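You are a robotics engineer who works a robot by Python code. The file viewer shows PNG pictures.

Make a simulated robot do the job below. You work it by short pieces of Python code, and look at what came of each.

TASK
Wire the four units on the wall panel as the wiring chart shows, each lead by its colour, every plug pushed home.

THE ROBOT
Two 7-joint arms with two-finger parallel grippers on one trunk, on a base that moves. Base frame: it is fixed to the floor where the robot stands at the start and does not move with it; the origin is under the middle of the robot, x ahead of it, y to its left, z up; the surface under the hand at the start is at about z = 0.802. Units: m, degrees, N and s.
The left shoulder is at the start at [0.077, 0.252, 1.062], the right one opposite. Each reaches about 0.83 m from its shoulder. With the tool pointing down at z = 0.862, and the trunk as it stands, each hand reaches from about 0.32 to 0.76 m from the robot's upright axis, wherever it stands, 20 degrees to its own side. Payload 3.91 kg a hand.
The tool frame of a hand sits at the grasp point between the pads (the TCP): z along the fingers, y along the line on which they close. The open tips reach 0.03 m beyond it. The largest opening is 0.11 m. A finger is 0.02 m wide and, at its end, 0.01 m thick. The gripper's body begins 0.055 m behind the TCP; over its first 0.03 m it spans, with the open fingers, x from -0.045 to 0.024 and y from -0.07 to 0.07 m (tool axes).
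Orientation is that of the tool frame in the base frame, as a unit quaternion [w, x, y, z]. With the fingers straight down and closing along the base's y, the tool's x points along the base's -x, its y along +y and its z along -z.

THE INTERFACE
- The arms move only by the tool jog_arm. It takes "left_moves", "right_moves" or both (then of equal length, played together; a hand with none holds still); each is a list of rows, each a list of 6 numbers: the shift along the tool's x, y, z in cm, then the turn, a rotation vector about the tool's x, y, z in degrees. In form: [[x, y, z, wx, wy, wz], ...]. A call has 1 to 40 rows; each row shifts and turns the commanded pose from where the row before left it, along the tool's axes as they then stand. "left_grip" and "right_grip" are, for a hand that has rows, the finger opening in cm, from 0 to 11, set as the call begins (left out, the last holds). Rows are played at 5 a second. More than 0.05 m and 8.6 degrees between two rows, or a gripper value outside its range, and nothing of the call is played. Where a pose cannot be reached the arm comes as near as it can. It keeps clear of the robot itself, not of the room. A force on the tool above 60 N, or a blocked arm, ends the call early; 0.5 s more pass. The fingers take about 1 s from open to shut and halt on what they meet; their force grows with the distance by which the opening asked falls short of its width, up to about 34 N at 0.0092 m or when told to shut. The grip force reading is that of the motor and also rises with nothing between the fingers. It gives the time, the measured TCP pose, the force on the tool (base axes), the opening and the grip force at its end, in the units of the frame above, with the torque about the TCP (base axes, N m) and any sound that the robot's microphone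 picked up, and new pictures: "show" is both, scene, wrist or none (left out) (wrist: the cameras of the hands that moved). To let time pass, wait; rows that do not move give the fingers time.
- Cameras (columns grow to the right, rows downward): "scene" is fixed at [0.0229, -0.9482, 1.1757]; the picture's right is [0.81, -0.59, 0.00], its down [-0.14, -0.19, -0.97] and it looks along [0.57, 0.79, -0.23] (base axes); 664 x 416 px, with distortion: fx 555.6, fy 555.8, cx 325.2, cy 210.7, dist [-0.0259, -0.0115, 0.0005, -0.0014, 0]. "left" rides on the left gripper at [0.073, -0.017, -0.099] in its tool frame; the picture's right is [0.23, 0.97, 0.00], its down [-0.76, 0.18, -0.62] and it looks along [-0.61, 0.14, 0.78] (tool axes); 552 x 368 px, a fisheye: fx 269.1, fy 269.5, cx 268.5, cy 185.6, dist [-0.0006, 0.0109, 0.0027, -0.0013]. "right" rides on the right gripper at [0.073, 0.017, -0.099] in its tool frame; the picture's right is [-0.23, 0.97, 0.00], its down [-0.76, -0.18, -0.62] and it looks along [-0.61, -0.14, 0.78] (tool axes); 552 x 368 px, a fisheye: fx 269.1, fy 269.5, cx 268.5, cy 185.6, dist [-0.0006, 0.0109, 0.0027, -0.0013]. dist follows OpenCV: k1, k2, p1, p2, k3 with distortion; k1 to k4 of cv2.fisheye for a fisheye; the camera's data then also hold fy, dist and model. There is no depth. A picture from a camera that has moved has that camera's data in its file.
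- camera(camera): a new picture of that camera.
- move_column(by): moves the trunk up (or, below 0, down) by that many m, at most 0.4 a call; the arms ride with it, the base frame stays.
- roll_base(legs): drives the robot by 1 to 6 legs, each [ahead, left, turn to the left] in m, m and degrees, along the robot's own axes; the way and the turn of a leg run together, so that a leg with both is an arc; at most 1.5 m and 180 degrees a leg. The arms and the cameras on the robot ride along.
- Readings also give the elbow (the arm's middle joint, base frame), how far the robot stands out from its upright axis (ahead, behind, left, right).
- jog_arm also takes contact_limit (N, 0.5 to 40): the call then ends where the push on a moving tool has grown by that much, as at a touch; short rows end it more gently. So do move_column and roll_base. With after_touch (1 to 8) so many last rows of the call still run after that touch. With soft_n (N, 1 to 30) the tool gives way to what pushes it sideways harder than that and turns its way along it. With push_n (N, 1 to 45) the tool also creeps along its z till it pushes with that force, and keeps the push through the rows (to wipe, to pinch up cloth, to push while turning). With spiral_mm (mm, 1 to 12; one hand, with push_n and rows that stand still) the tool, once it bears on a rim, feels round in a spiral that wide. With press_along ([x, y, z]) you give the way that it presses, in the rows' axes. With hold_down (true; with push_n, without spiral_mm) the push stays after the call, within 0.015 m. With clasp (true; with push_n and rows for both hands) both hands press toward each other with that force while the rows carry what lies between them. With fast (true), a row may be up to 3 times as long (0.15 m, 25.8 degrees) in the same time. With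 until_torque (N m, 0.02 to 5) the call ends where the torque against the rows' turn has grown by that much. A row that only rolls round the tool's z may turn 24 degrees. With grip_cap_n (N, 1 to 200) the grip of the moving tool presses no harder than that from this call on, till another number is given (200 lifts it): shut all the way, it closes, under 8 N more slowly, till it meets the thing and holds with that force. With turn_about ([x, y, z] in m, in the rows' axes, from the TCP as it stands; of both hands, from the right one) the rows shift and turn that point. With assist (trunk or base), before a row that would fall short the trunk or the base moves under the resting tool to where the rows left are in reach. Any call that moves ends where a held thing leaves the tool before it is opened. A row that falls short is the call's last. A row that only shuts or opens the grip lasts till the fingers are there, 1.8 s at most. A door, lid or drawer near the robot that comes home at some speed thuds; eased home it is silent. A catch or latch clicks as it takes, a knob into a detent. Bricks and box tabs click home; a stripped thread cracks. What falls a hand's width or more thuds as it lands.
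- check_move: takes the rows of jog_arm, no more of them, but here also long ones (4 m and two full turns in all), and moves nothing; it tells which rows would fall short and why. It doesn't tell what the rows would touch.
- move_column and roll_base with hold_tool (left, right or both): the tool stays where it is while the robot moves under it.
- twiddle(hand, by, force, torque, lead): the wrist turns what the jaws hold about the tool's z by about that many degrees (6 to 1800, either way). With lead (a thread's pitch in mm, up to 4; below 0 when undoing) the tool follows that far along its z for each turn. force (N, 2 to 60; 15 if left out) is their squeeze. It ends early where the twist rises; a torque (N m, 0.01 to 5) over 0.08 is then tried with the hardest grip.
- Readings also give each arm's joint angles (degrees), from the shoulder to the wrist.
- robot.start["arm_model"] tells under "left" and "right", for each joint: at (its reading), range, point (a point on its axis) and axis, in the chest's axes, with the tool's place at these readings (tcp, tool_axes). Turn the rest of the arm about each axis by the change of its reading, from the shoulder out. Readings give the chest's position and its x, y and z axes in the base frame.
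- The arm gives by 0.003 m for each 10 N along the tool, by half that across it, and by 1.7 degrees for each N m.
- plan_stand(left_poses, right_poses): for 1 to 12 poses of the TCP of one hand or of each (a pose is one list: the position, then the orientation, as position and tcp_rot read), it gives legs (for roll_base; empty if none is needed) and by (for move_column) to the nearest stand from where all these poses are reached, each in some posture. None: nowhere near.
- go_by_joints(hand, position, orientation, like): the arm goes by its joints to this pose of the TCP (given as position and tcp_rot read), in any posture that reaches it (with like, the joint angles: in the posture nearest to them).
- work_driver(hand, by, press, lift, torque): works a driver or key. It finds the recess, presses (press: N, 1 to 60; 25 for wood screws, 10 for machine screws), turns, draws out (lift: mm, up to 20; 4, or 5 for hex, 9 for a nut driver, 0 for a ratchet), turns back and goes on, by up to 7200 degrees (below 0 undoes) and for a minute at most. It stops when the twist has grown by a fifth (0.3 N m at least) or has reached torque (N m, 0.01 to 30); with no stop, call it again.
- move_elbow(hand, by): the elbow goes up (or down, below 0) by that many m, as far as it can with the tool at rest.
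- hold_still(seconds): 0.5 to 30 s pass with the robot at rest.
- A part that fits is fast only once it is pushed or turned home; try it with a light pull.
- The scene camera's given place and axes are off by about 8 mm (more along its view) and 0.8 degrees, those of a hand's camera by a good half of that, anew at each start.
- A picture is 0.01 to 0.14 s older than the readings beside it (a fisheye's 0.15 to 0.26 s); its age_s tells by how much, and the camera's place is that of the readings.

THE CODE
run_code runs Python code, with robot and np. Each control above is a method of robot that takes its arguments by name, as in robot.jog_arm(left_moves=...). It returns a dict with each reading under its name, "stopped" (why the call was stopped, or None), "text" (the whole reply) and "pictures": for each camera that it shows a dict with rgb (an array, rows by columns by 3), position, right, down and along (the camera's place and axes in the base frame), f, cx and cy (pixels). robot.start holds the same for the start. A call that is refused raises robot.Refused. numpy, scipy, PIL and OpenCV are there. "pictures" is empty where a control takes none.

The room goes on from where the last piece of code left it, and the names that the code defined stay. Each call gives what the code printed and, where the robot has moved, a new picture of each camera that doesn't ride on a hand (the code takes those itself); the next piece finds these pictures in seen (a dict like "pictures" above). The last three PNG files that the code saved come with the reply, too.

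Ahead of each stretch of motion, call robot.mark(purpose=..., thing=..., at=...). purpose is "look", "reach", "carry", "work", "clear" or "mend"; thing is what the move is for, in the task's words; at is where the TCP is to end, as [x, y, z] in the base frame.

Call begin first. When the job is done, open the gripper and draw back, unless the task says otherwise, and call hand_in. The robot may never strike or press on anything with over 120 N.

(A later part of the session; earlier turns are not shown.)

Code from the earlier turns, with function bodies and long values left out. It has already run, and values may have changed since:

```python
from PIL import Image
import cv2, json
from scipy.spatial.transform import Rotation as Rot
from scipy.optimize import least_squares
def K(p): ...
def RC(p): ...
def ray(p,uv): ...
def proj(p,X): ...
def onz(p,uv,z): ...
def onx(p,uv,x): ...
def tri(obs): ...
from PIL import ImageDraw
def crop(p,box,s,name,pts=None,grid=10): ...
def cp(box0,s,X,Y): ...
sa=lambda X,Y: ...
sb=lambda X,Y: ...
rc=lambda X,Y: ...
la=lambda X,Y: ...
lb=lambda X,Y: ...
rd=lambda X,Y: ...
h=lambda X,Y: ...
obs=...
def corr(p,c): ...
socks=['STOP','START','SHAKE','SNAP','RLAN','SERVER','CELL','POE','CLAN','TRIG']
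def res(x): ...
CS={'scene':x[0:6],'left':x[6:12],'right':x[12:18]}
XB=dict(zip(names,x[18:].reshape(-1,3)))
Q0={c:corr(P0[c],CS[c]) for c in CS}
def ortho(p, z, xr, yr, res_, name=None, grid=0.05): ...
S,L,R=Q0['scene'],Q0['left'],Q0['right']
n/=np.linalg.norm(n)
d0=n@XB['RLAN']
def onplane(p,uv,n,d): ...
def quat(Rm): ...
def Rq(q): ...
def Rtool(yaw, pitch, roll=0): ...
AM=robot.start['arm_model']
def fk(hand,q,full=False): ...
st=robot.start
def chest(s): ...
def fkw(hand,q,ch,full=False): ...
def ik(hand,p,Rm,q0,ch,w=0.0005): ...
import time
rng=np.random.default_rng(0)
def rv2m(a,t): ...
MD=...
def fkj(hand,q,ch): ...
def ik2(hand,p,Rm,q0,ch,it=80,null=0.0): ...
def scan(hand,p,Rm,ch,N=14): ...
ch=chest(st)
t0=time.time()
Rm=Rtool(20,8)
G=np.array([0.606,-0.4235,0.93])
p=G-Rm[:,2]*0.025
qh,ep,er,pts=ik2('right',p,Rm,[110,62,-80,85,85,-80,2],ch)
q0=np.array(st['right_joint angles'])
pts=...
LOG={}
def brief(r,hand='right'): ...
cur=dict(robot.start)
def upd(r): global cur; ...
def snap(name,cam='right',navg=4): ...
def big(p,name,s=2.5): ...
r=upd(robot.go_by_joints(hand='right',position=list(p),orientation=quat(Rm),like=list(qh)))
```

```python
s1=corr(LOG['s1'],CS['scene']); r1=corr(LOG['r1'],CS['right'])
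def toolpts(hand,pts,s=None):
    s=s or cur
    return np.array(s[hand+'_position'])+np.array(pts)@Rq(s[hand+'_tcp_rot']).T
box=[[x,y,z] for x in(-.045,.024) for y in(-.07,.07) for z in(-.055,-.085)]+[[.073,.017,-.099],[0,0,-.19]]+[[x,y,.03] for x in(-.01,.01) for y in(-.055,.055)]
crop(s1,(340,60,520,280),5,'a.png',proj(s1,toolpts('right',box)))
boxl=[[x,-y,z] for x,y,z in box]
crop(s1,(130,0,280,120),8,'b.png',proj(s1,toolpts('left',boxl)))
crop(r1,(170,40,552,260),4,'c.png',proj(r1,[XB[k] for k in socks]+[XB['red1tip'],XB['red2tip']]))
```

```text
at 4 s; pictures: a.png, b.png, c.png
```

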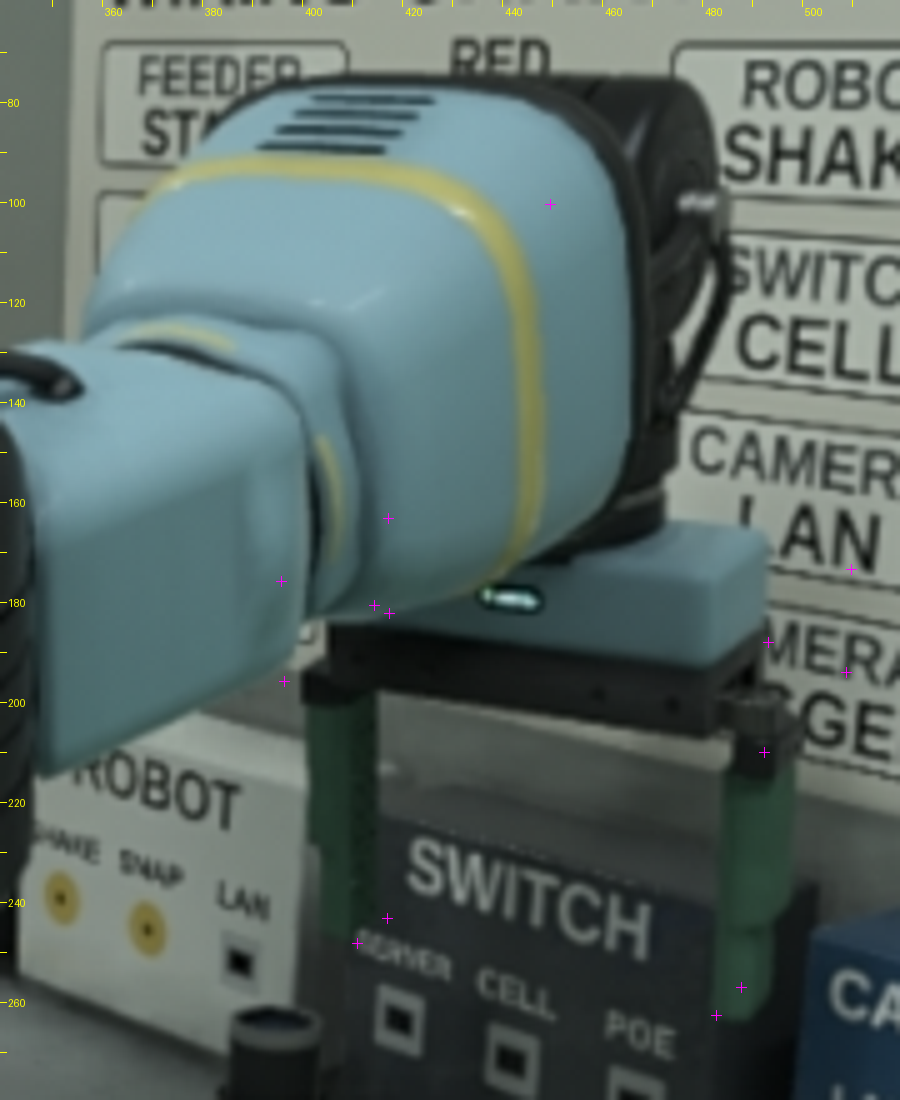

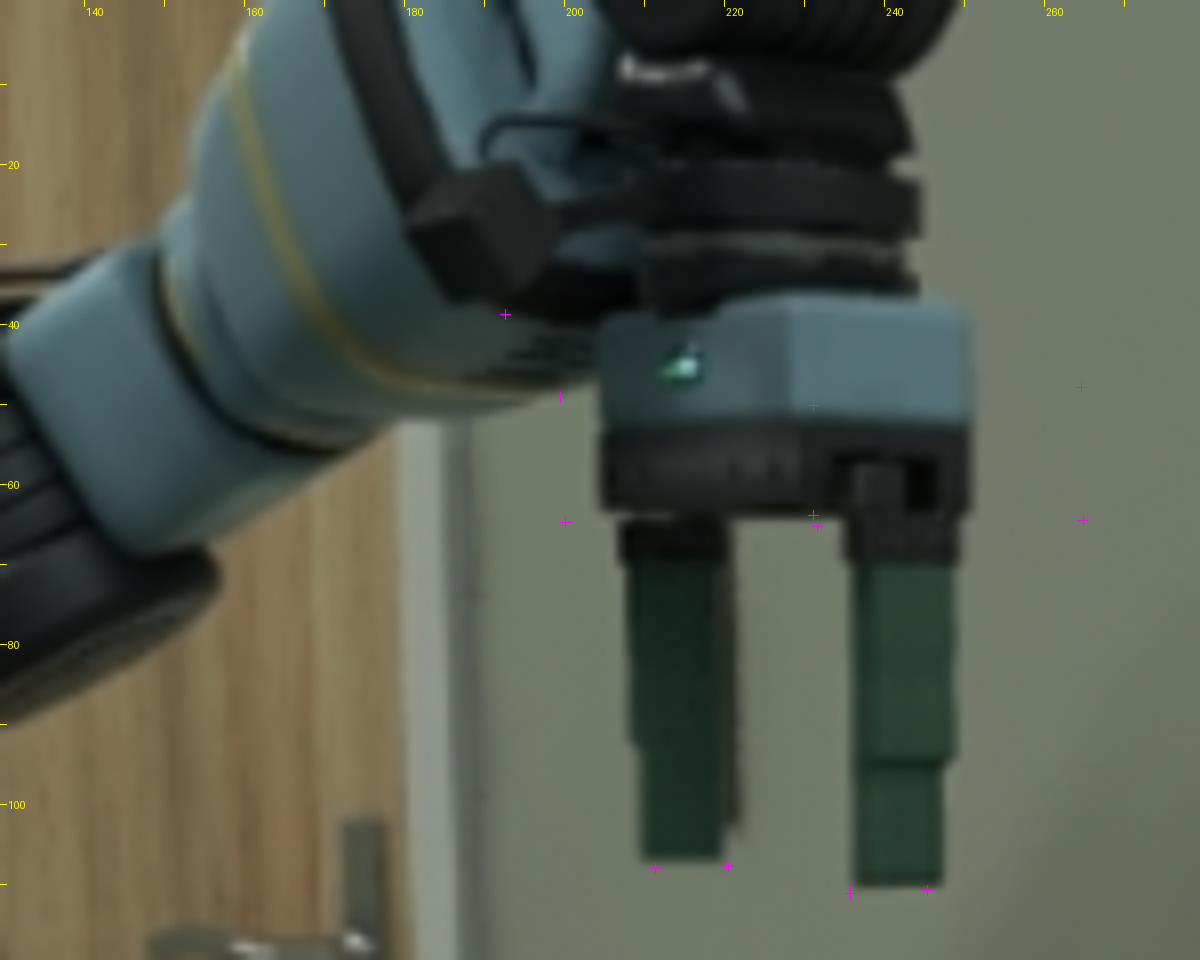

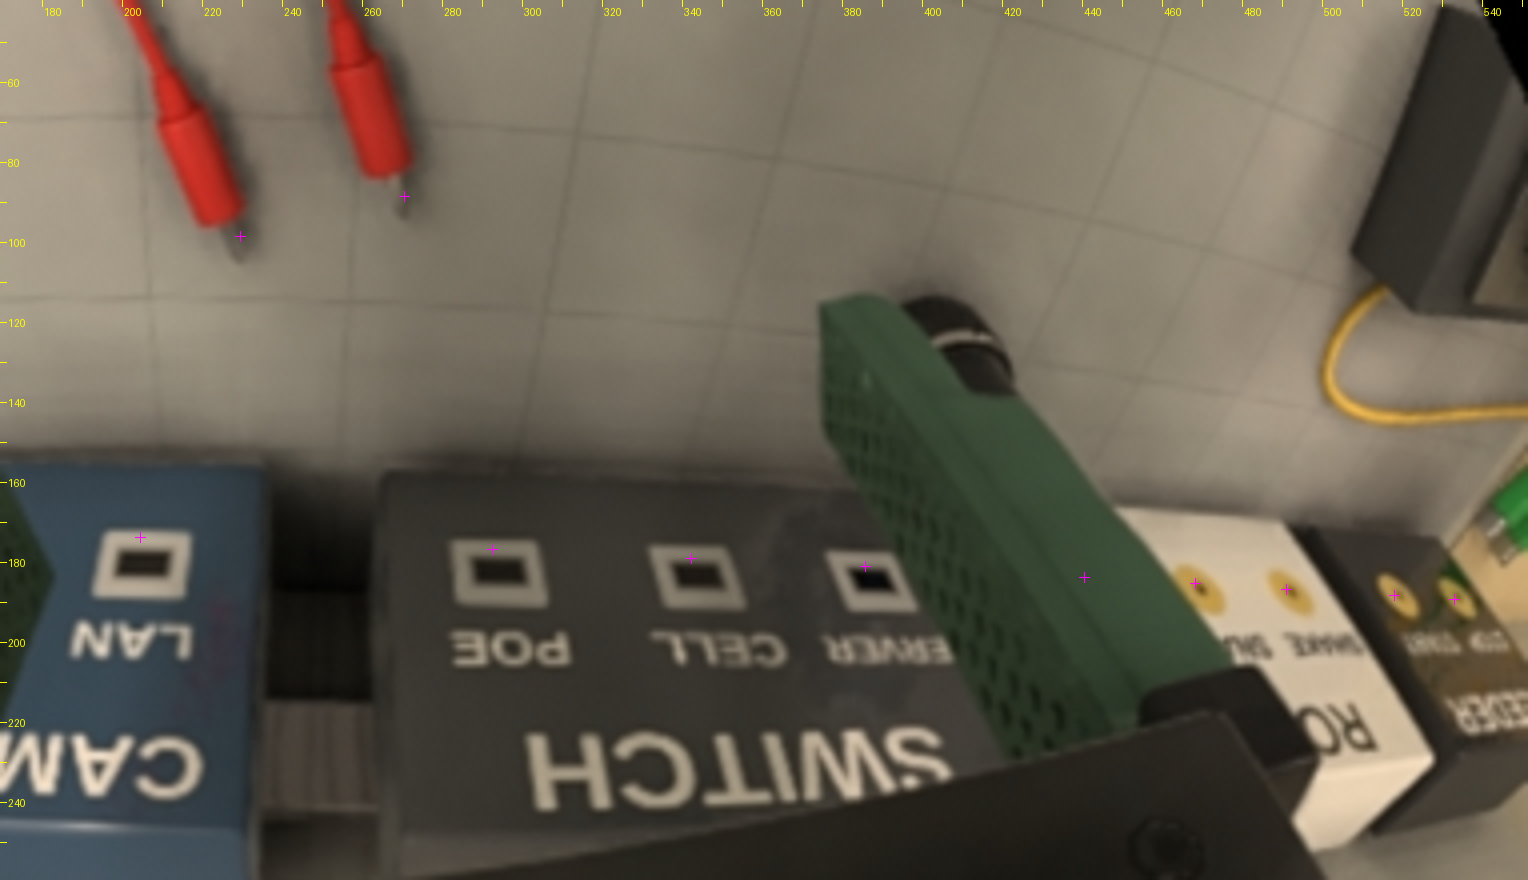

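```python
lat=np.array([-n[1],n[0],0]); up=np.array([0,0,1.])
ROUND={'STOP','START','SHAKE','SNAP','TRIG'}
def patch(p,C,u,v,half,res_):
    a=np.arange(-half,half+1e-9,res_)
    A,B=np.meshgrid(a,a)
    W=C+A.reshape(-1,1)*u+B.reshape(-1,1)*v
    uv=proj(p,W).astype(np.float32).reshape(len(a),len(a),2)
    return cv2.remap(p['rgb'],uv[...,0],uv[...,1],cv2.INTER_CUBIC)
def findsock(p,k,C,search=0.008):
    res_=0.0002; th=0.015
    im=patch(p,C,-lat,-up,th+search,res_).astype(np.float32)
    a=np.arange(-th,th+1e-9,res_); A,B=np.meshgrid(a,a)
    if k in ROUND:
        f=(im[...,0]+im[...,1])/2-im[...,2]; T=((np.hypot(A,B)<0.0115)&(np.hypot(A,B)>0.002)).astype(np.float32)
    else:
        f=im.mean(2); hole=(abs(A)<0.0065)&(abs(B)<0.0045)
        T=((abs(A)<0.011)&(abs(B)<0.011)&~hole).astype(np.float32)-0.3*hole
        if k=='RLAN': T=(1-hole).astype(np.float32)-0.2*((abs(A)<0.011)&(abs(B)<0.011))
    T=cv2.GaussianBlur(T.astype(np.float32),(0,0),4)
    m=cv2.matchTemplate(f.astype(np.float32),T,cv2.TM_CCOEFF_NORMED); _,mx,_,loc=cv2.minMaxLoc(m)
    du=loc[0]*res_-search; dv=loc[1]*res_-search
    X=C-lat*du-up*dv
    return proj(p,X)[0],mx,(du,dv),im.astype(np.uint8)
OBS=[]  # (picture, landmark, uv, sigma)
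def addsock(name,keys,search=0.008,minc=0.6):
    p=corr(LOG[name],CS[LOG[name]['cam']]); ims=[]
    for k in keys:
        uv,mx,d,im=findsock(p,k,XB[k],search)
        print(name,k,uv.round(1),round(mx,2),np.round(np.array(d)*1000,1))
        if mx>minc:
            OBS[:]=[o for o in OBS if not(o[0]==name and o[1]==k)]
            OBS.append((name,k,uv,0.3 if np.hypot(uv[0]-p['cx'],uv[1]-p['cy'])<220 or p['cam']=='scene' else 0.5))
        ims.append(im)
    return np.hstack(ims)
i1=addsock('s0',socks,0.004); addsock('r0',socks[2:],0.004); addsock('l0',['STOP','START','SERVER','CELL','POE','CLAN'],0.004)
i2=addsock('r1',['STOP','START','SHAKE','CELL','POE','CLAN'],0.009)
Image.fromarray(i2).save('a.png')
crop(r1,(150,100,420,200),5,'b.png',proj(r1,toolpts('right',[[x,y,.03] for x in(-.01,.01) for y in(-.055,.055)])))
```

```text
s0 STOP [314.1 225.7] 0.91 [0.8 0.4]
s0 START [328.5 230.6] 0.92 [ 0.6 -0.4]
s0 SHAKE [351.8 239.2] 0.93 [0.2 0.2]
s0 SNAP [369.  245.3] 0.93 [ 0.4 -0.2]
s0 RLAN [387.5 251.9] 0.95 [-0.2 -0.2]
s0 SERVER [419.4 263.6] 0.97 [0.2 0. ]
s0 CELL [441.9 271.8] 0.96 [0.2 0.2]
s0 POE [466.3 280.6] 0.97 [-0.2  0.2]
s0 CLAN [512.3 297.2] 0.98 [-0.2  0. ]
s0 TRIG [543.4 308.4] 0.97 [0. 0.]
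r0 SHAKE [385.  201.2] 0.92 [-0.4 -0.4]
r0 SNAP [363.4 206.1] 0.92 [-0.2 -0.6]
r0 RLAN [341.1 211. ] 0.96 [-0.2 -0.2]
r0 SERVER [305.9 218.4] 0.9 [ 0.4 -0.4]
r0 CELL [283.7 222.8] 0.93 [ 0.2 -0.4]
r0 POE [261.9 227. ] 0.92 [-0.2 -0.4]
r0 CLAN [227.  233.2] 0.91 [ 0.4 -0.2]
r0 TRIG [207.6 236.7] 0.9 [ 0.2 -0.8]
l0 STOP [226.1 157.6] 0.93 [-0.2 -0.2]
l0 START [196.3 153.4] 0.92 [ 0.  -0.6]
l0 SERVER [ 70.2 137.3] 0.91 [-0.2 -0.6]
l0 CELL [ 51.2 135.2] 0.89 [-0.2 -0.6]
l0 POE [ 34.1 133.3] 0.87 [-0.8 -0.6]
l0 CLAN [  9.1 130.8] 0.84 [-1.  -0.8]
r1 STOP [534.1 189.2] 0.87 [-4.8  0.6]
r1 START [519.5 189. ] 0.88 [-2.8 -1.2]
r1 SHAKE [492.2 187.7] 0.92 [-1.2 -1.6]
r1 CELL [343.8 183.5] 0.97 [ 0.  -6.4]
r1 POE [294.3 182.3] 0.99 [-0.8 -7.4]
r1 CLAN [205.2 180.3] 0.99 [-1.8 -9. ]
at 4 s; pictures: a.png, b.png
```

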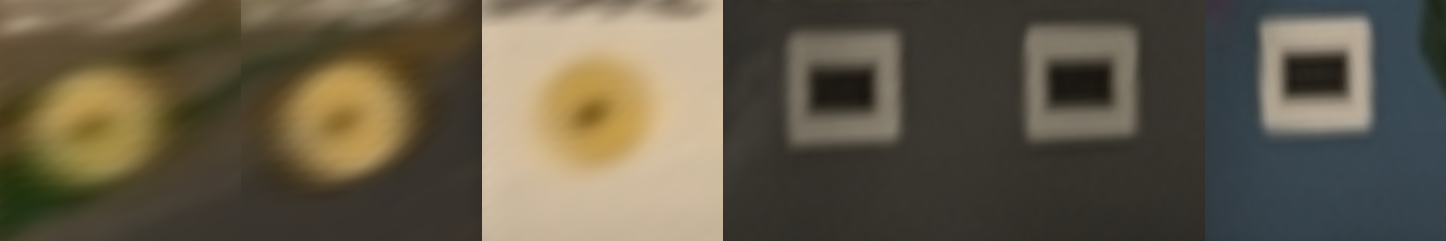

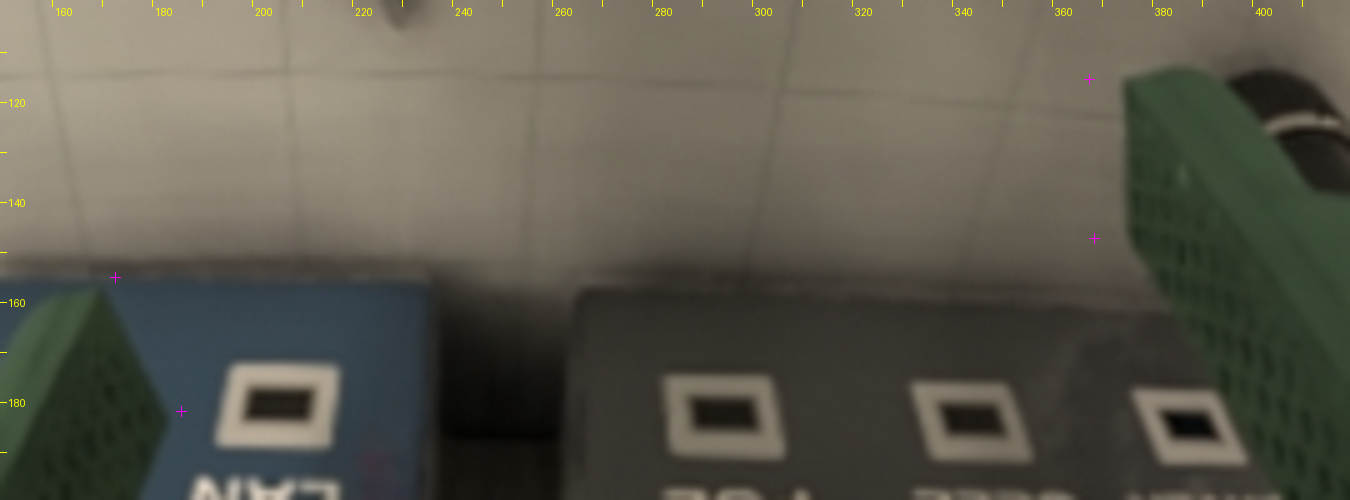

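```python
c4=lambda X,Y:cp((170,40),4,X,Y)
c5=lambda X,Y:cp((150,100),5,X,Y)
for k,v in obs.items():
    if k not in socks:
        for c,uv in v: OBS.append((c[0]+'0',k,np.array(uv),3 if k=='towertop' else 1.0))
OBS+= [('r1','red1tip',np.array(c4(404,216)),1.0),('r1','red2tip',np.array(c4(241,260)),1.0)]
# finger-tip corners: (picture, sx, sy, uv)
FOB=[('r1',1,-1,c5(100,285)),('r1',-1,-1,c5(167,418)),('r1',1,1,c5(1124,79)),('r1',-1,1,c5(1129,243))]
FOB+=[('l0',1,1,lb(880,752)),('l0',-1,1,lb(808,897))]
FP=np.array([0.01,0.0,0.03])
def BA(verbose=True):
    global CS,XB,FP,n,lat,d0,PC
    nm=sorted({o[1] for o in OBS}); pics=sorted({o[0] for o in OBS if LOG[o[0]]['cam']!='scene'})
    byp={}
    for o in OBS: byp.setdefault(o[0],[]).append(o)
    byp={k:([nm.index(o[1]) for o in v],np.array([o[2] for o in v]),np.array([o[3] for o in v])) for k,v in byp.items()}
    si=[nm.index(k) for k in socks]; ti=[i for i,k in enumerate(nm) if k.endswith('tip')]
    npc=len(pics)
    def unpack(x):
        return {'scene':x[0:6],'left':x[6:12],'right':x[12:18]},x[18:21],dict(zip(pics,x[21:21+6*npc].reshape(-1,6))),x[21+6*npc:].reshape(-1,3)
    def res(x):
        cs,fp,pc,X=unpack(x); r=[]
        for k,(ii,uv,sg) in byp.items():
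            q=corr(LOG[k],cs[LOG[k]['cam']]+pc.get(k,0))
            r.append(((proj(q,X[ii])-uv)/sg[:,None]).ravel())
        for k,sx,sy,uv in FOB:
            p=LOG[k]; q=corr(p,cs[p['cam']])
            r.append((proj(q,p['tcp']+p['Rt']@np.array([sx*fp[0],sy*(p['w']/2+fp[1]),fp[2]]))[0]-uv)/0.8)
        r.append((fp-[0.01,0,0.03])/[0.0005,0.0015,0.0007])
        r+=[cs['scene'][:3]/0.006,cs['scene'][3:]/np.radians(0.6)]
        for c in ['left','right']: r+=[cs[c][:3]/0.003,cs[c][3:]/np.radians(0.35)]
        for k in pics: r+=[pc[k][:3]/0.0003,pc[k][3:]/np.radians(0.08)]
        Xs=X[si]; r.append((Xs[:,2]-Xs[:,2].mean())/0.0002)
        pf=np.polyfit(Xs[:,1],Xs[:,0],1); r.append((Xs[:,0]-np.polyval(pf,Xs[:,1]))/0.0003)
        r.append((X[ti,2]-0.8085)/0.002)
        return np.concatenate(r)
    x0=np.r_[CS['scene'],CS['left'],CS['right'],FP,np.zeros(6*npc),np.array([XB[k] for k in nm]).ravel()]
    s=least_squares(res,x0,loss='soft_l1',x_scale=0.001)
    CS,FP,PC,X=unpack(s.x); XB.update(dict(zip(nm,X)))
    Xs=X[si]; pf=np.polyfit(Xs[:,1],Xs[:,0],1); n=np.array([1,-pf[0],0]); n/=np.linalg.norm(n); lat=np.array([-n[1],n[0],0]); d0=(Xs@n).mean()
    cov=np.linalg.inv(s.jac.T@s.jac); sd=np.sqrt(np.diag(cov))[21+6*npc:].reshape(-1,3)
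    print('cost',round(s.cost,1),'nres',len(s.fun),'yaw',round(np.degrees(np.arctan2(n[1],n[0])),2),'FP',FP*1000)
    for c in CS: print(c,(CS[c][:3]*1000).round(1),np.degrees(CS[c][3:]).round(2))
    if verbose:
        for i,k in enumerate(nm):
            if k in socks or verbose>1: print(k,X[i],(sd[i]*1000).round(1),[(o[0],np.round(proj(cam(o[0]),X[i])[0]-o[2],1).tolist()) for o in OBS if o[1]==k][-4:])
def cam(name): return corr(LOG[name],CS[LOG[name]['cam']]+PC.get(name,0))
PC={}
BA(2)
```

```text
cost 19.5 nres 209 yaw 2.89 FP [ 9.8648  1.013  30.104 ]
scene [-0.5  4.3 -0.2] [-0.05 -0.69 -1.19]
left [-3.2  2.7  2.4] [-0.2   0.41 -0.15]
right [-3.2 -4.1  6.7] [-0.37  0.33 -0.11]
CELL [ 0.7003 -0.3322  0.853 ] [1.4 0.7 1.4] [('s0', [-0.0, -0.1]), ('r0', [0.0, 0.0]), ('l0', [0.1, -0.0]), ('r1', [-0.1, -0.0])]
CLAN [ 0.7074 -0.471   0.8531] [1.6 0.8 1.4] [('s0', [0.1, 0.0]), ('r0', [0.1, 0.2]), ('l0', [-0.2, -0.0]), ('r1', [0.0, -0.2])]
POE [ 0.703  -0.384   0.8531] [1.5 0.7 1.4] [('s0', [-0.0, -0.1]), ('r0', [0.1, 0.1]), ('l0', [0.0, 0.0]), ('r1', [-0.1, -0.1])]
RLAN [ 0.6937 -0.1994  0.8531] [1.4 0.9 1.4] [('s0', [-0.0, 0.1]), ('r0', [0.0, 0.0])]
SERVER [ 0.6977 -0.2807  0.8531] [1.4 0.8 1.4] [('s0', [0.1, 0.0]), ('r0', [0.0, 0.0]), ('l0', [0.1, -0.0])]
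SHAKE [ 0.6885 -0.0958  0.853 ] [1.5 1.  1.4] [('s0', [-0.1, -0.1]), ('r0', [-0.2, -0.1]), ('r1', [0.3, 0.4])]
SNAP [ 0.6911 -0.1475  0.8531] [1.5 0.9 1.4] [('s0', [-0.1, -0.0]), ('r0', [-0.1, -0.0])]
START [ 0.6846 -0.0197  0.8531] [1.6 0.8 1.4] [('s0', [0.0, 0.1]), ('l0', [0.1, -0.0]), ('r1', [-0.2, 0.0])]
STOP [0.682  0.0321 0.853 ] [1.7 0.9 1.4] [('s0', [-0.1, -0.2]), ('l0', [-0.1, -0.0]), ('r1', [-0.0, 0.3])]
TRIG [ 0.71   -0.5229  0.8531] [1.7 1.  1.4] [('s0', [0.0, 0.0]), ('r0', [0.1, 0.0])]
b1tip [ 0.3685 -0.2123  0.8088] [2.1 1.9 1.7] [('r0', [0.2, -0.5]), ('s0', [0.5, 0.0])]
b2tip [ 0.4072 -0.2219  0.8085] [2.1 1.8 1.6] [('r0', [0.1, -0.5]), ('s0', [0.4, -0.1])]
bluebtn [0.6313 0.4526 0.813 ] [4.1 6.3 4.3] [('r0', [0.3, -0.0]), ('l0', [-0.3, 0.1]), ('s0', [-0.1, 0.1])]
g1tip [0.6776 0.1109 0.809 ] [2.9 2.1 2. ] [('r0', [-0.9, -0.2]), ('l0', [0.4, 0.1])]
g2tip [0.6921 0.1493 0.809 ] [3.2 2.2 2. ] [('r0', [-0.7, -0.6]), ('l0', [0.2, 0.4])]
greenbtn [0.3672 0.5076 0.815 ] [3.2 5.7 3.9] [('l0', [0.2, -0.1]), ('s0', [0.3, 0.1])]
lenstop [ 0.6512 -0.2653  0.8564] [2.2 1.6 2.3] [('s0', [-0.6, 0.6]), ('r0', [0.1, 0.4]), ('l0', [-0.3, 0.3])]
red1tip [ 0.6322 -0.4148  0.8096] [1.7 1.  1.7] [('s0', [0.1, 0.6]), ('r0', [0.2, -0.1]), ('l0', [-0.2, 0.3]), ('r1', [0.1, -0.1])]
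red2tip [ 0.6473 -0.4519  0.8095] [1.7 1.1 1.7] [('s0', [-0.1, 0.6]), ('r0', [0.3, 0.4]), ('l0', [-0.1, 0.7]), ('r1', [0.0, -0.3])]
redbtn [0.4047 0.4586 0.8154] [3.1 5.2 3.9] [('l0', [0.3, -0.2]), ('s0', [0.4, 0.1])]
ring [0.4606 0.0945 0.8207] [2.1 1.7 2.5] [('r0', [0.2, 0.1]), ('l0', [0.1, -0.3]), ('s0', [0.3, 0.1])]
towertop [ 0.5268 -0.063   0.9777] [3.6 3.7 5.3] [('l0', [-0.2, 0.3]), ('s0', [-0.6, 0.3])]
y1tip [0.5302 0.3119 0.8088] [2.8 2.9 2. ] [('r0', [-0.2, -0.6]), ('l0', [-0.0, 0.4])]
y2tip [0.5695 0.3211 0.8085] [2.9 3.1 2. ] [('r0', [0.3, -0.6]), ('l0', [-0.3, 0.3])]
at 4 s; pictures: none, as the robot has not moved
```

```python
from scipy.spatial.transform import Slerp
from scipy.interpolate import PchipInterpolator, CubicSpline
def pose(hand='right'): return np.array(cur[hand+'_position']),Rq(cur[hand+'_tcp_rot'])
def densify(wps,hand='right',smooth=True):
    p0,R0=pose(hand)
    Ps=np.array([p0]+[w[0] for w in wps]); Rs=[R0]+[w[1] for w in wps]
    seg=[max(np.linalg.norm(Ps[i+1]-Ps[i]),np.linalg.norm(Rot.from_matrix(Rs[i].T@Rs[i+1]).as_rotvec())*0.25,1e-5) for i in range(len(wps))]
    s=np.r_[0,np.cumsum(seg)]
    sl=Slerp(s,Rot.from_matrix(Rs))
    fP=PchipInterpolator(s,Ps) if smooth and len(s)>2 else (lambda t:np.array([np.interp(t,s,Ps[:,i]) for i in range(3)]).T)
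    return s[-1],fP,sl
def path(wps,hand='right',step=0.03,nrows=None,smooth=True,ease=True):
    Ltot,fP,sl=densify(wps,hand,smooth)
    N=nrows or max(1,int(np.ceil(Ltot/step))+(2 if ease and Ltot>0.02 else 0))
    w=np.ones(N)
    if ease and N>=4:
        w[0]=0.45;w[-1]=0.3;w[-2]=0.7
        if N>=6: w[1]=0.85
    t=np.r_[0,np.cumsum(w)]/w.sum()*Ltot; t[-1]=Ltot; t=np.minimum(t,Ltot)
    return [(fP(ti),sl(ti).as_matrix()) for ti in t]
def torows(ps):
    rows=[]
    for (pa,Ra),(pb,Rb) in zip(ps[:-1],ps[1:]):
        rows.append([float(v) for v in np.r_[Ra.T@(pb-pa)*100,np.degrees(Rot.from_matrix(Ra.T@Rb).as_rotvec())]])
    return rows
def move(wps,hand='right',grip=None,step=0.03,nrows=None,check=True,smooth=True,ease=True,extra=0,**kw):
    rows=torows(path(wps,hand,step,nrows,smooth,ease))+[[0]*6]*extra
    a={hand+'_moves':rows}
    if grip is not None: a[hand+'_grip']=grip
    r=upd(robot.jog_arm(**a,**kw)); brief(r,hand)
    p,Rm=pose(hand); print('err mm',((p-wps[-1][0])*1000).round(1),'deg',np.degrees(Rot.from_matrix(Rm@wps[-1][1].T).as_rotvec()).round(2))
    return r
def chk(wps,hand='right',step=0.03):
    print(robot.check_move(**{hand+'_moves':torows(path(wps,hand,step))})['text'])
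def tcpG(G,Rm,d=0.025): return (np.array(G)-Rm[:,2]*d,Rm)
def redmask(im):
    im=im.astype(float); return im[...,0]-(im[...,1]+im[...,2])/2
def plugfit(p,C,yaw,name,half=0.035,res_=0.0001):
    u=np.array([np.cos(np.radians(yaw)),np.sin(np.radians(yaw)),0]); v=np.array([-u[1],u[0],0])
    im=patch(p,np.array(C),-v,-u,half,res_); im=Image.fromarray(im); d=ImageDraw.Draw(im); c=half/res_
    for k in np.arange(-30,31,5):
        d.line([c-4,c-k*0.001/res_,c+4,c-k*0.001/res_],fill=(0,255,255)); d.line([c-k*0.001/res_,c-4,c-k*0.001/res_,c+4],fill=(0,255,255))
        d.text((5,c-k*0.001/res_-5),str(k),fill=(255,255,0))
    if name: im.save(name)
    return im
ims=[plugfit(cam(k),[0.609,-0.4235,0.809],20,None) for k in ['r1','s0']]
Image.fromarray(np.hstack([np.array(i) for i in ims])).save('a.png')
```

```text
at 4 s; pictures: a.png
```

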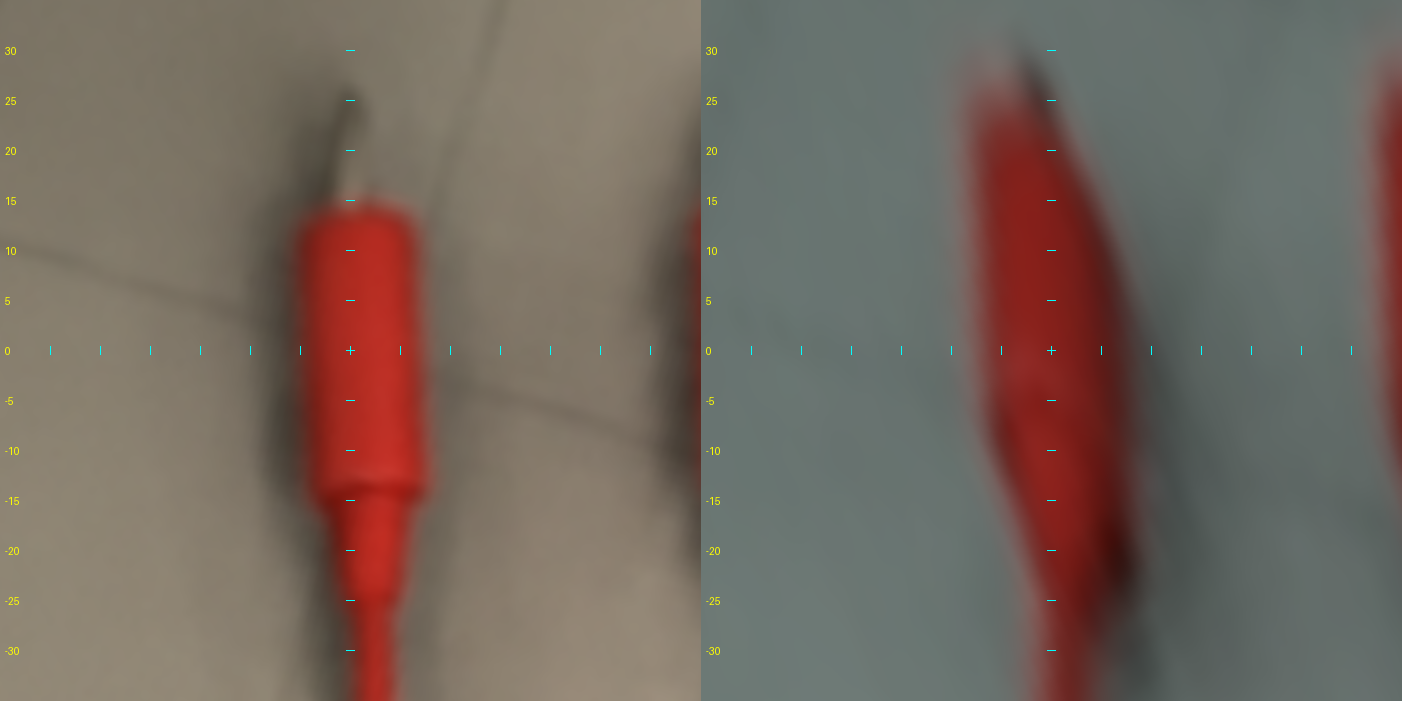

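```python
Rg=Rtool(22.7,8); Gp=np.array([0.6085,-0.4251,0.808])
r=move([tcpG(Gp+[0,0,0.04],Rg)],grip=3.0,step=0.022)
big(snap('r2'),'a.png')
im=addsock('r2',['CLAN','TRIG','SERVER'],0.006); Image.fromarray(im).save('b.png')
```

```text
stopped None t 5.7 pos [0.6048, -0.4269, 0.8716] F [-0.6, -0.3, -0.6] T [0.0, 0.04, 0.0] w 0.0301 gf 0.0 q [111.2, 56.3, -73.1, 77.4, 82.8, -88.3, -2.8] elbow [0.2856, -0.5138, 1.0309] chest [0.0613, -0.0, 1.0725]
  > right joints allow a turn about the tool's z of: [170.0, -170.0]
err mm [-0.5 -0.5 -1.2] deg [ 0.01  0.16 -0.14]
r2 CLAN [188.4 247.7] 0.32 [3.2 6. ]
r2 TRIG [127.5 241.6] 0.99 [3. 6.]
r2 SERVER [413.7 250.3] 0.04 [-6.   5.8]
at 6 s; pictures: scene, a.png, b.png
```

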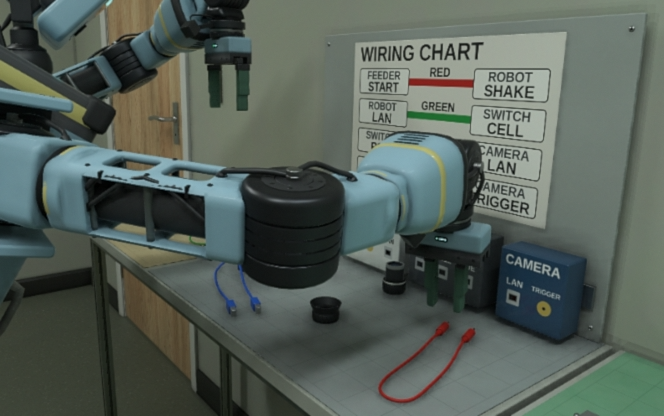

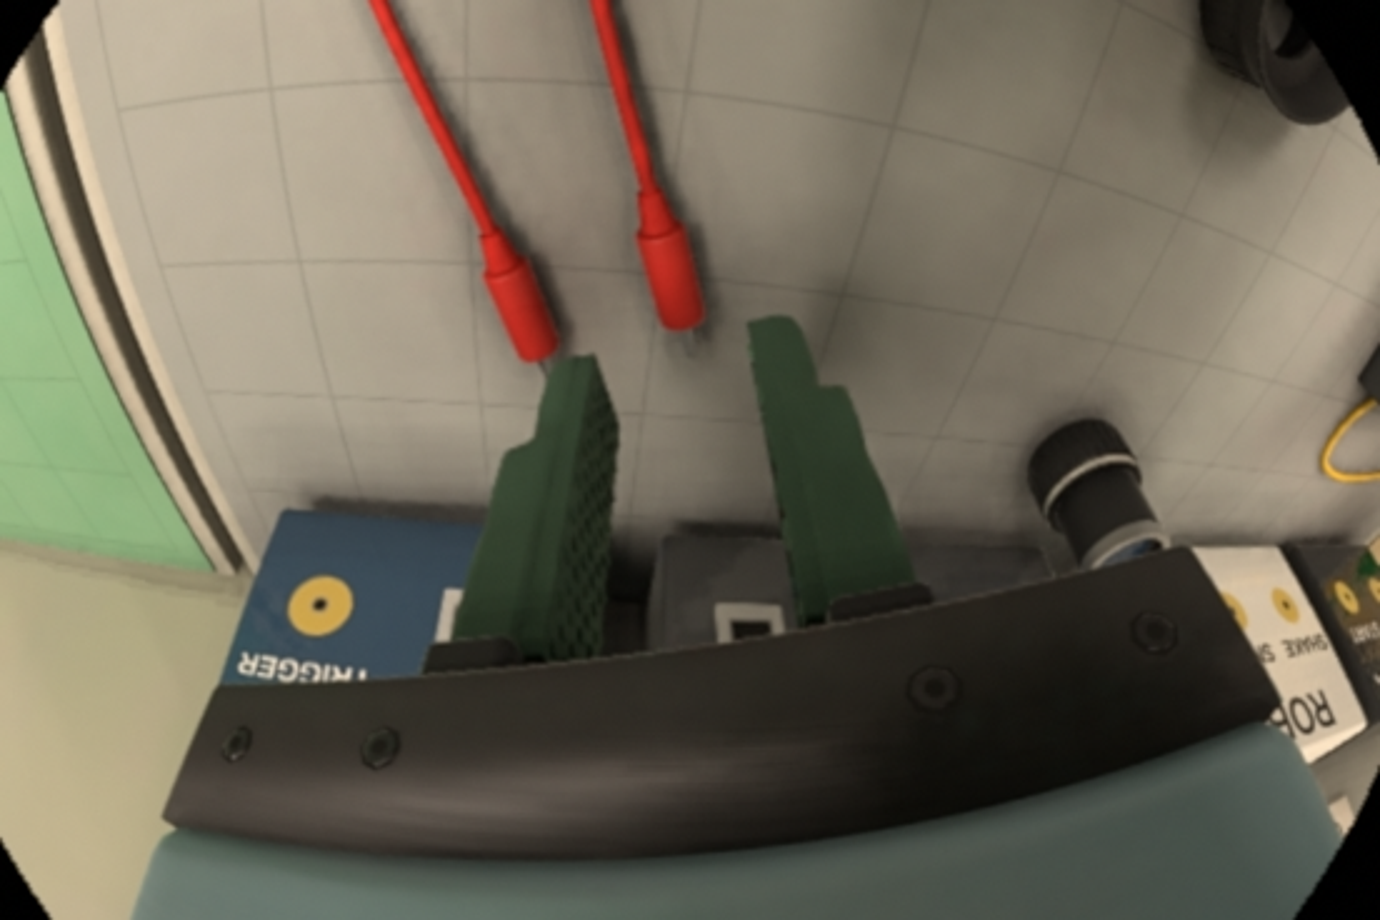

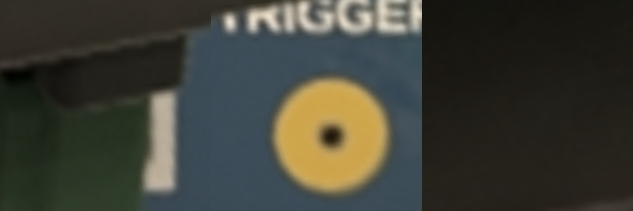

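```python
for i in range(3):
    r=robot.camera(camera='right'); p=r['pictures']['right']
    print({k:v for k,v in r.items() if k!='pictures'},p['position'],p['along'],p['age_s'],np.abs(p['rgb'].astype(float)-LOG['r2']['rgb']).mean())
for k in ['r0','r1','r2']:
    p=LOG[k]; print(k,p['position'],p['Rt'].T@(p['position']-p['tcp']),p['Rt'].T@p['along'],p['Rt'].T@p['right'],p['age_s'])
p=snap('r2b'); print(np.abs(p['rgb'].astype(float)-LOG['r2']['rgb']).mean())
addsock('r2b',['TRIG','SHAKE','START'],0.012,minc=2)
d=np.clip(128+3*(p['rgb'].astype(float)-LOG['r2']['rgb']),0,255).astype(np.uint8); Image.fromarray(d).resize((1104,736)).save('a.png')
```

```text
{'stopped': None, 'text': 'taken', 'taken': ''} [ 0.5193 -0.4442  0.9588] [ 0.7089  0.1414 -0.691 ] 0.227 2.4739107461667715
{'stopped': None, 'text': 'taken', 'taken': ''} [ 0.5193 -0.4442  0.9588] [ 0.7089  0.1414 -0.691 ] 0.227 4.878400021003991
{'stopped': None, 'text': 'taken', 'taken': ''} [ 0.5193 -0.4442  0.9588] [ 0.7089  0.1414 -0.691 ] 0.227 0.8084977551984878
r0 [ 0.2543 -0.2645  1.2805] [ 0.0737  0.0176 -0.0983] [-0.6072 -0.1429  0.7817] [-0.2289  0.9735  0.0001] 0.249
r1 [ 0.5165 -0.4373  1.0427] [ 0.0729  0.0177 -0.0987] [-0.6076 -0.1412  0.7815] [-0.2268  0.9739 -0.0004] 0.242
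r2 [ 0.5193 -0.4442  0.9588] [ 0.0729  0.0169 -0.0981] [-0.6079 -0.1422  0.7812] [-0.226   0.9741  0.0014] 0.227
0.5045929820415879
r2b TRIG [127.5 241.6] 0.99 [3. 6.]
r2b SHAKE [513.8 241.8] 0.94 [-0.2  5. ]
r2b START [538.3 238.5] 0.91 [-0.8  5. ]
at 6 s; pictures: a.png
```

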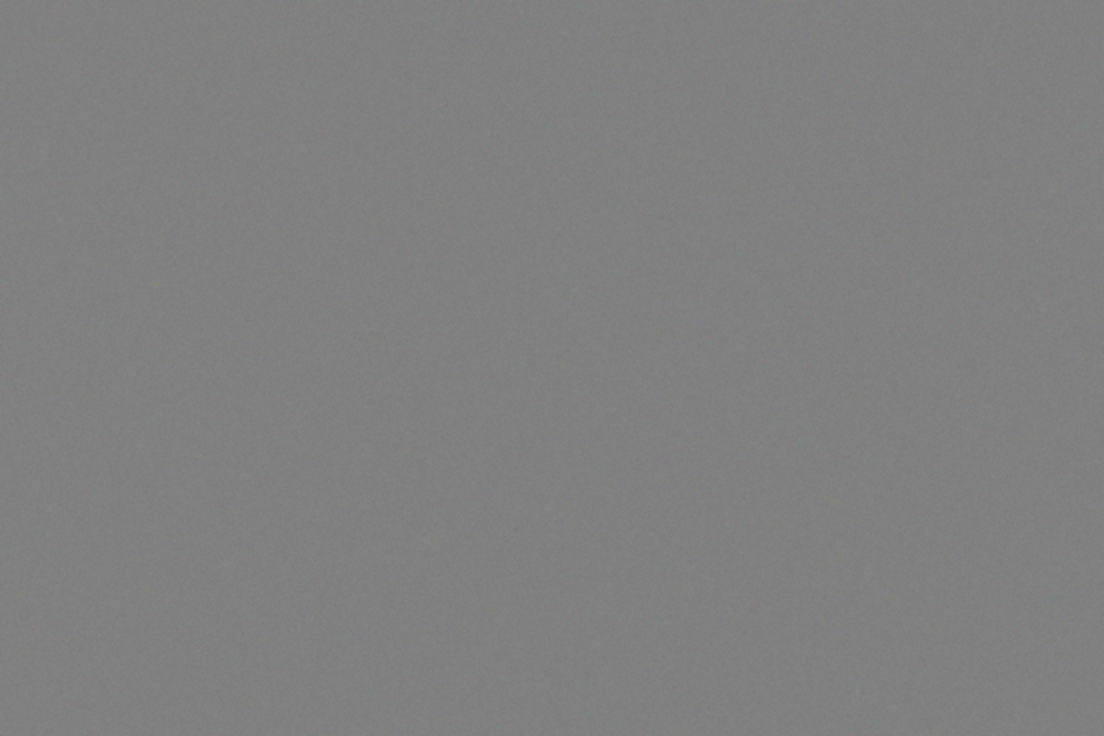

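```python
r=upd(robot.hold_still(seconds=0.5)); brief(r)
p=snap('r3'); snap('s3','scene'); print(p['position'],p['Rt'].T@(p['position']-p['tcp']))
OBS[:]=[o for o in OBS if o[0]!='r2']
addsock('r3',['TRIG','SHAKE','START'],0.012)
crop(p,(180,60,400,200),6,'a.png')
```

```text
stopped None t 6.2 pos [0.6048, -0.4268, 0.8718] F [0.4, 0.9, 1.1] T [0.01, 0.01, -0.02] w 0.0301 gf 0.1 q [111.2, 56.3, -73.1, 77.4, 82.8, -88.3, -2.8] elbow [0.2856, -0.5138, 1.0309] chest [0.0613, -0.0, 1.0725]
[ 0.5193 -0.4441  0.959 ] [ 0.0729  0.0169 -0.0981]
r3 TRIG [126.9 244.5] 0.99 [2.6 3. ]
r3 SHAKE [515.2 243.5] 0.94 [-1.4  1.8]
r3 START [539.5 240. ] 0.91 [-2.2  1.8]
at 6 s; pictures: scene, a.png
```

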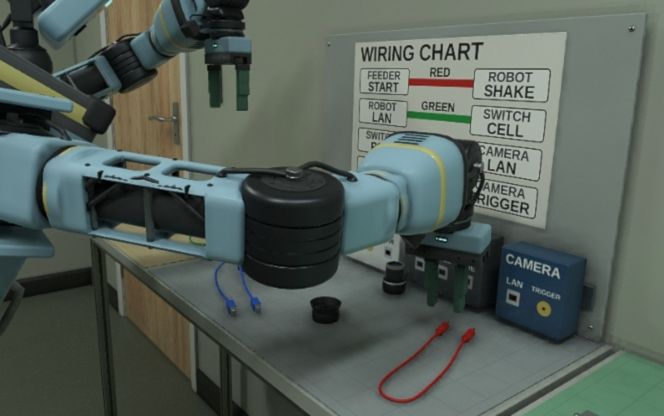

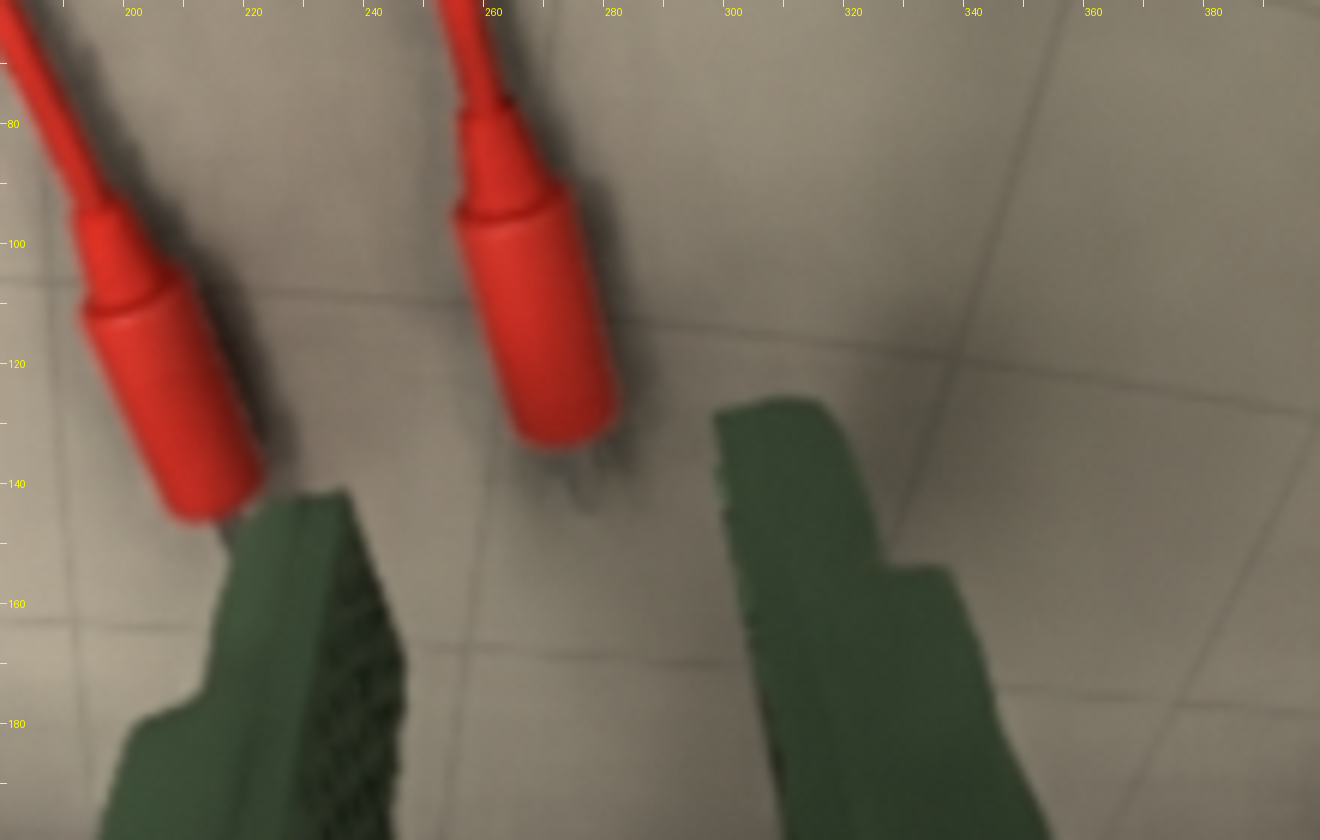

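```python
c6=lambda X,Y:cp((180,60),6,X,Y)
FOB+=[('r3',1,-1,c6(347,488)),('r3',-1,-1,c6(407,665)),('r3',1,1,c6(713,413))]
OBS.append(('r3','red1tip',np.array(c6(591,513)),0.8))
LOOSE={'r1'}
import inspect
def BA(verbose=True):
    global CS,XB,FP,n,lat,d0,PC
    nm=sorted({o[1] for o in OBS}); pics=sorted({o[0] for o in OBS if LOG[o[0]]['cam']!='scene'})
    byp={}
    for o in OBS: byp.setdefault(o[0],[]).append(o)
    byp={k:([nm.index(o[1]) for o in v],np.array([o[2] for o in v]),np.array([o[3] for o in v])) for k,v in byp.items()}
    si=[nm.index(k) for k in socks]; ti=[i for i,k in enumerate(nm) if k.endswith('tip')]
    npc=len(pics)
    def unpack(x):
        return {'scene':x[0:6],'left':x[6:12],'right':x[12:18]},x[18:21],dict(zip(pics,x[21:21+6*npc].reshape(-1,6))),x[21+6*npc:].reshape(-1,3)
    def res(x):
        cs,fp,pc,X=unpack(x); r=[]
        for k,(ii,uv,sg) in byp.items():
            q=corr(LOG[k],cs[LOG[k]['cam']]+pc.get(k,0))
            r.append(((proj(q,X[ii])-uv)/sg[:,None]).ravel())
        for k,sx,sy,uv in FOB:
            p=LOG[k]; q=corr(NOM[p['cam']],cs[p['cam']])
            r.append((proj(q,np.array([sx*fp[0],sy*(p['w']/2+fp[1]),fp[2]]))[0]-uv)/0.7)
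        r.append((fp-[0.01,0,0.03])/[0.0005,0.0015,0.0007])
        r+=[cs['scene'][:3]/0.007,cs['scene'][3:]/np.radians(0.7)]
        for c in ['left','right']: r+=[cs[c][:3]/0.004,cs[c][3:]/np.radians(0.4)]
        for k in pics:
            f=15 if k in LOOSE else 1
            r+=[pc[k][:3]/0.0004/f,pc[k][3:]/np.radians(0.1)/f]
        Xs=X[si]; r.append((Xs[:,2]-Xs[:,2].mean())/0.0002)
        pf=np.polyfit(Xs[:,1],Xs[:,0],1); r.append((Xs[:,0]-np.polyval(pf,Xs[:,1]))/0.0002)
        r.append((X[ti,2]-ZT-0.0062)/0.0015)
        return np.concatenate(r)
    x0=np.r_[CS['scene'],CS['left'],CS['right'],FP,np.array([PC.get(k,np.zeros(6)) for k in pics]).ravel(),np.array([XB[k] for k in nm]).ravel()]
    s=least_squares(res,x0,loss='soft_l1',x_scale=0.001,max_nfev=25)
    CS,FP,PC,X=unpack(s.x); XB.update(dict(zip(nm,X)))
    Xs=X[si]; pf=np.polyfit(Xs[:,1],Xs[:,0],1); n=np.array([1,-pf[0],0]); n/=np.linalg.norm(n); lat=np.array([-n[1],n[0],0]); d0=(Xs@n).mean()
    cov=np.linalg.inv(s.jac.T@s.jac); sd=np.sqrt(np.diag(cov))[21+6*npc:].reshape(-1,3)
    print('cost',round(s.cost,1),'nres',len(s.fun),'yaw',round(np.degrees(np.arctan2(n[1],n[0])),2),'FP',FP*1000)
    for c in CS: print(c,(CS[c][:3]*1000).round(1),np.degrees(CS[c][3:]).round(2))
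    for k in pics[-6:]: print(' ',k,(PC[k][:3]*1000).round(1),np.degrees(PC[k][3:]).round(2))
    if verbose:
        for i,k in enumerate(nm):
            if k in socks or verbose>1: print(k,X[i],(sd[i]*1000).round(1),[(o[0],np.round(proj(cam(o[0]),X[i])[0]-o[2],1).tolist()) for o in OBS if o[1]==k][-3:])
ZT=0.802
def nominal(cam_,keys):
    q=dict(LOG[keys[0]])
    for f in ['right','down','along']: q[f]=np.mean([LOG[k]['Rt'].T@LOG[k][f] for k in keys],0)
    q['position']=np.mean([LOG[k]['Rt'].T@(LOG[k]['position']-LOG[k]['tcp']) for k in keys],0)
    return q
NOM={'right':nominal('right',['r0','r1','r3']),'left':nominal('left',['l0'])}
BA(1)
plugfit(cam('r3'),[0.6085,-0.4251,0.808],22.7,'a.png')
```

```text
cost 10.1 nres 229 yaw 2.61 FP [ 9.7445  0.8565 29.9776]
scene [-1.9  4.3  0.3] [-0.15 -0.59 -0.95]
left [-2.7  2.6  3.2] [-0.12  0.26  0.05]
right [-2.3 -3.1  6.9] [-0.11  0.18 -0.13]
  l0 [0. 0. 0.] [-0.01  0.02  0.  ]
  r0 [-0.  0.  0.] [-0.01  0.01 -0.05]
  r1 [-1.7 -1.3 -0.2] [ 0.34 -0.01  0.61]
  r3 [-0.  -0.1  0. ] [ 0.01 -0.    0.07]
CELL [ 0.6989 -0.3336  0.8512] [1.1 0.8 1. ] [('r0', [-0.0, 0.0]), ('l0', [0.1, -0.0]), ('r1', [-0.0, 0.0])]
CLAN [ 0.7052 -0.4723  0.8512] [1.3 0.9 1. ] [('r0', [0.1, 0.1]), ('l0', [-0.1, -0.1]), ('r1', [0.0, -0.0])]
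POE [ 0.7013 -0.3854  0.8512] [1.1 0.8 1. ] [('r0', [-0.0, 0.0]), ('l0', [0.1, -0.0]), ('r1', [-0.0, -0.0])]
RLAN [ 0.6929 -0.2006  0.8512] [1.1 0.9 1. ] [('s0', [0.0, 0.1]), ('r0', [0.0, 0.1])]
SERVER [ 0.6966 -0.2819  0.8512] [1.1 0.8 1. ] [('s0', [0.1, 0.0]), ('r0', [0.0, 0.0]), ('l0', [0.1, -0.0])]
SHAKE [ 0.6882 -0.0968  0.8512] [1.2 0.9 1. ] [('r0', [-0.2, -0.0]), ('r1', [0.3, 0.2]), ('r3', [-0.0, 0.0])]
SNAP [ 0.6905 -0.1486  0.8512] [1.1 0.9 1. ] [('s0', [-0.1, 0.0]), ('r0', [-0.1, -0.0])]
START [ 0.6847 -0.0204  0.8513] [1.3 0.8 1. ] [('l0', [0.1, -0.0]), ('r1', [-0.2, -0.2]), ('r3', [-0.0, 0.2])]
STOP [0.6823 0.0315 0.8512] [1.4 0.8 1. ] [('s0', [-0.1, -0.2]), ('l0', [-0.1, 0.0]), ('r1', [-0.0, 0.1])]
TRIG [ 0.7076 -0.5242  0.8513] [1.4 0.9 1. ] [('s0', [0.0, 0.0]), ('r0', [0.1, -0.0]), ('r3', [-0.0, -0.1])]
at 6 s; pictures: a.png
```

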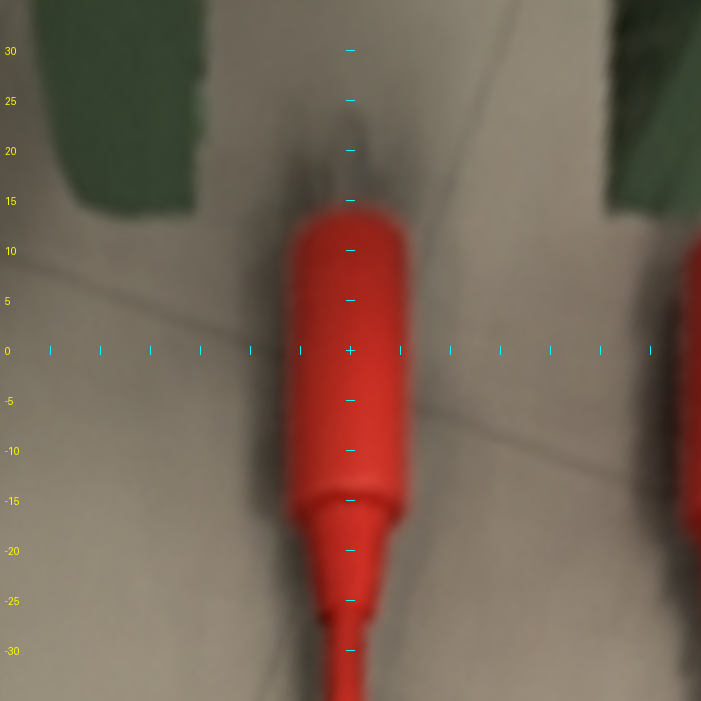

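```python
Rg=Rtool(22.4,8); Gp=np.array([0.6052,-0.4263,0.8085])
ps=path([tcpG(Gp+[0,0,0.004],Rg)],nrows=4)
ps+=[tcpG(Gp+[0,0,0.004-0.0012*i],Rg) for i in range(1,7)]
rows=torows(ps)+[[0,0,-0.05,0,0,0]]
r=upd(robot.jog_arm(right_moves=rows,contact_limit=3,after_touch=1)); brief(r)
p,Rm=pose(); print('G',p+Rm[:,2]*0.025,'low corner',p+Rm@[0.01,0,0.03])
```

```text
stopped stopped in row 11 (right hand): the force on the tool changed by as much as was asked; the commanded pose now lies on the row's line, as far along as the tool got t 9.5 pos [0.6019, -0.4277, 0.8334] F [0.4, -0.6, -0.4] T [0.01, 0.0, 0.02] w 0.0301 gf 0.1 q [109.1, 56.9, -76.3, 77.8, 82.9, -83.1, -2.6] elbow [0.2808, -0.5165, 1.0195] chest [0.0609, 0.0002, 1.0715]
  > right joints allow a turn about the tool's z of: [170.0, -170.0]
  > stopped in row 11 (right hand): the force on the tool changed by as much as was asked; the commanded pose now lies on the row's line, as far along as the tool got
G [ 0.6051 -0.4264  0.8086] low corner [ 0.5965 -0.43    0.8023]
at 9 s; pictures: scene
```

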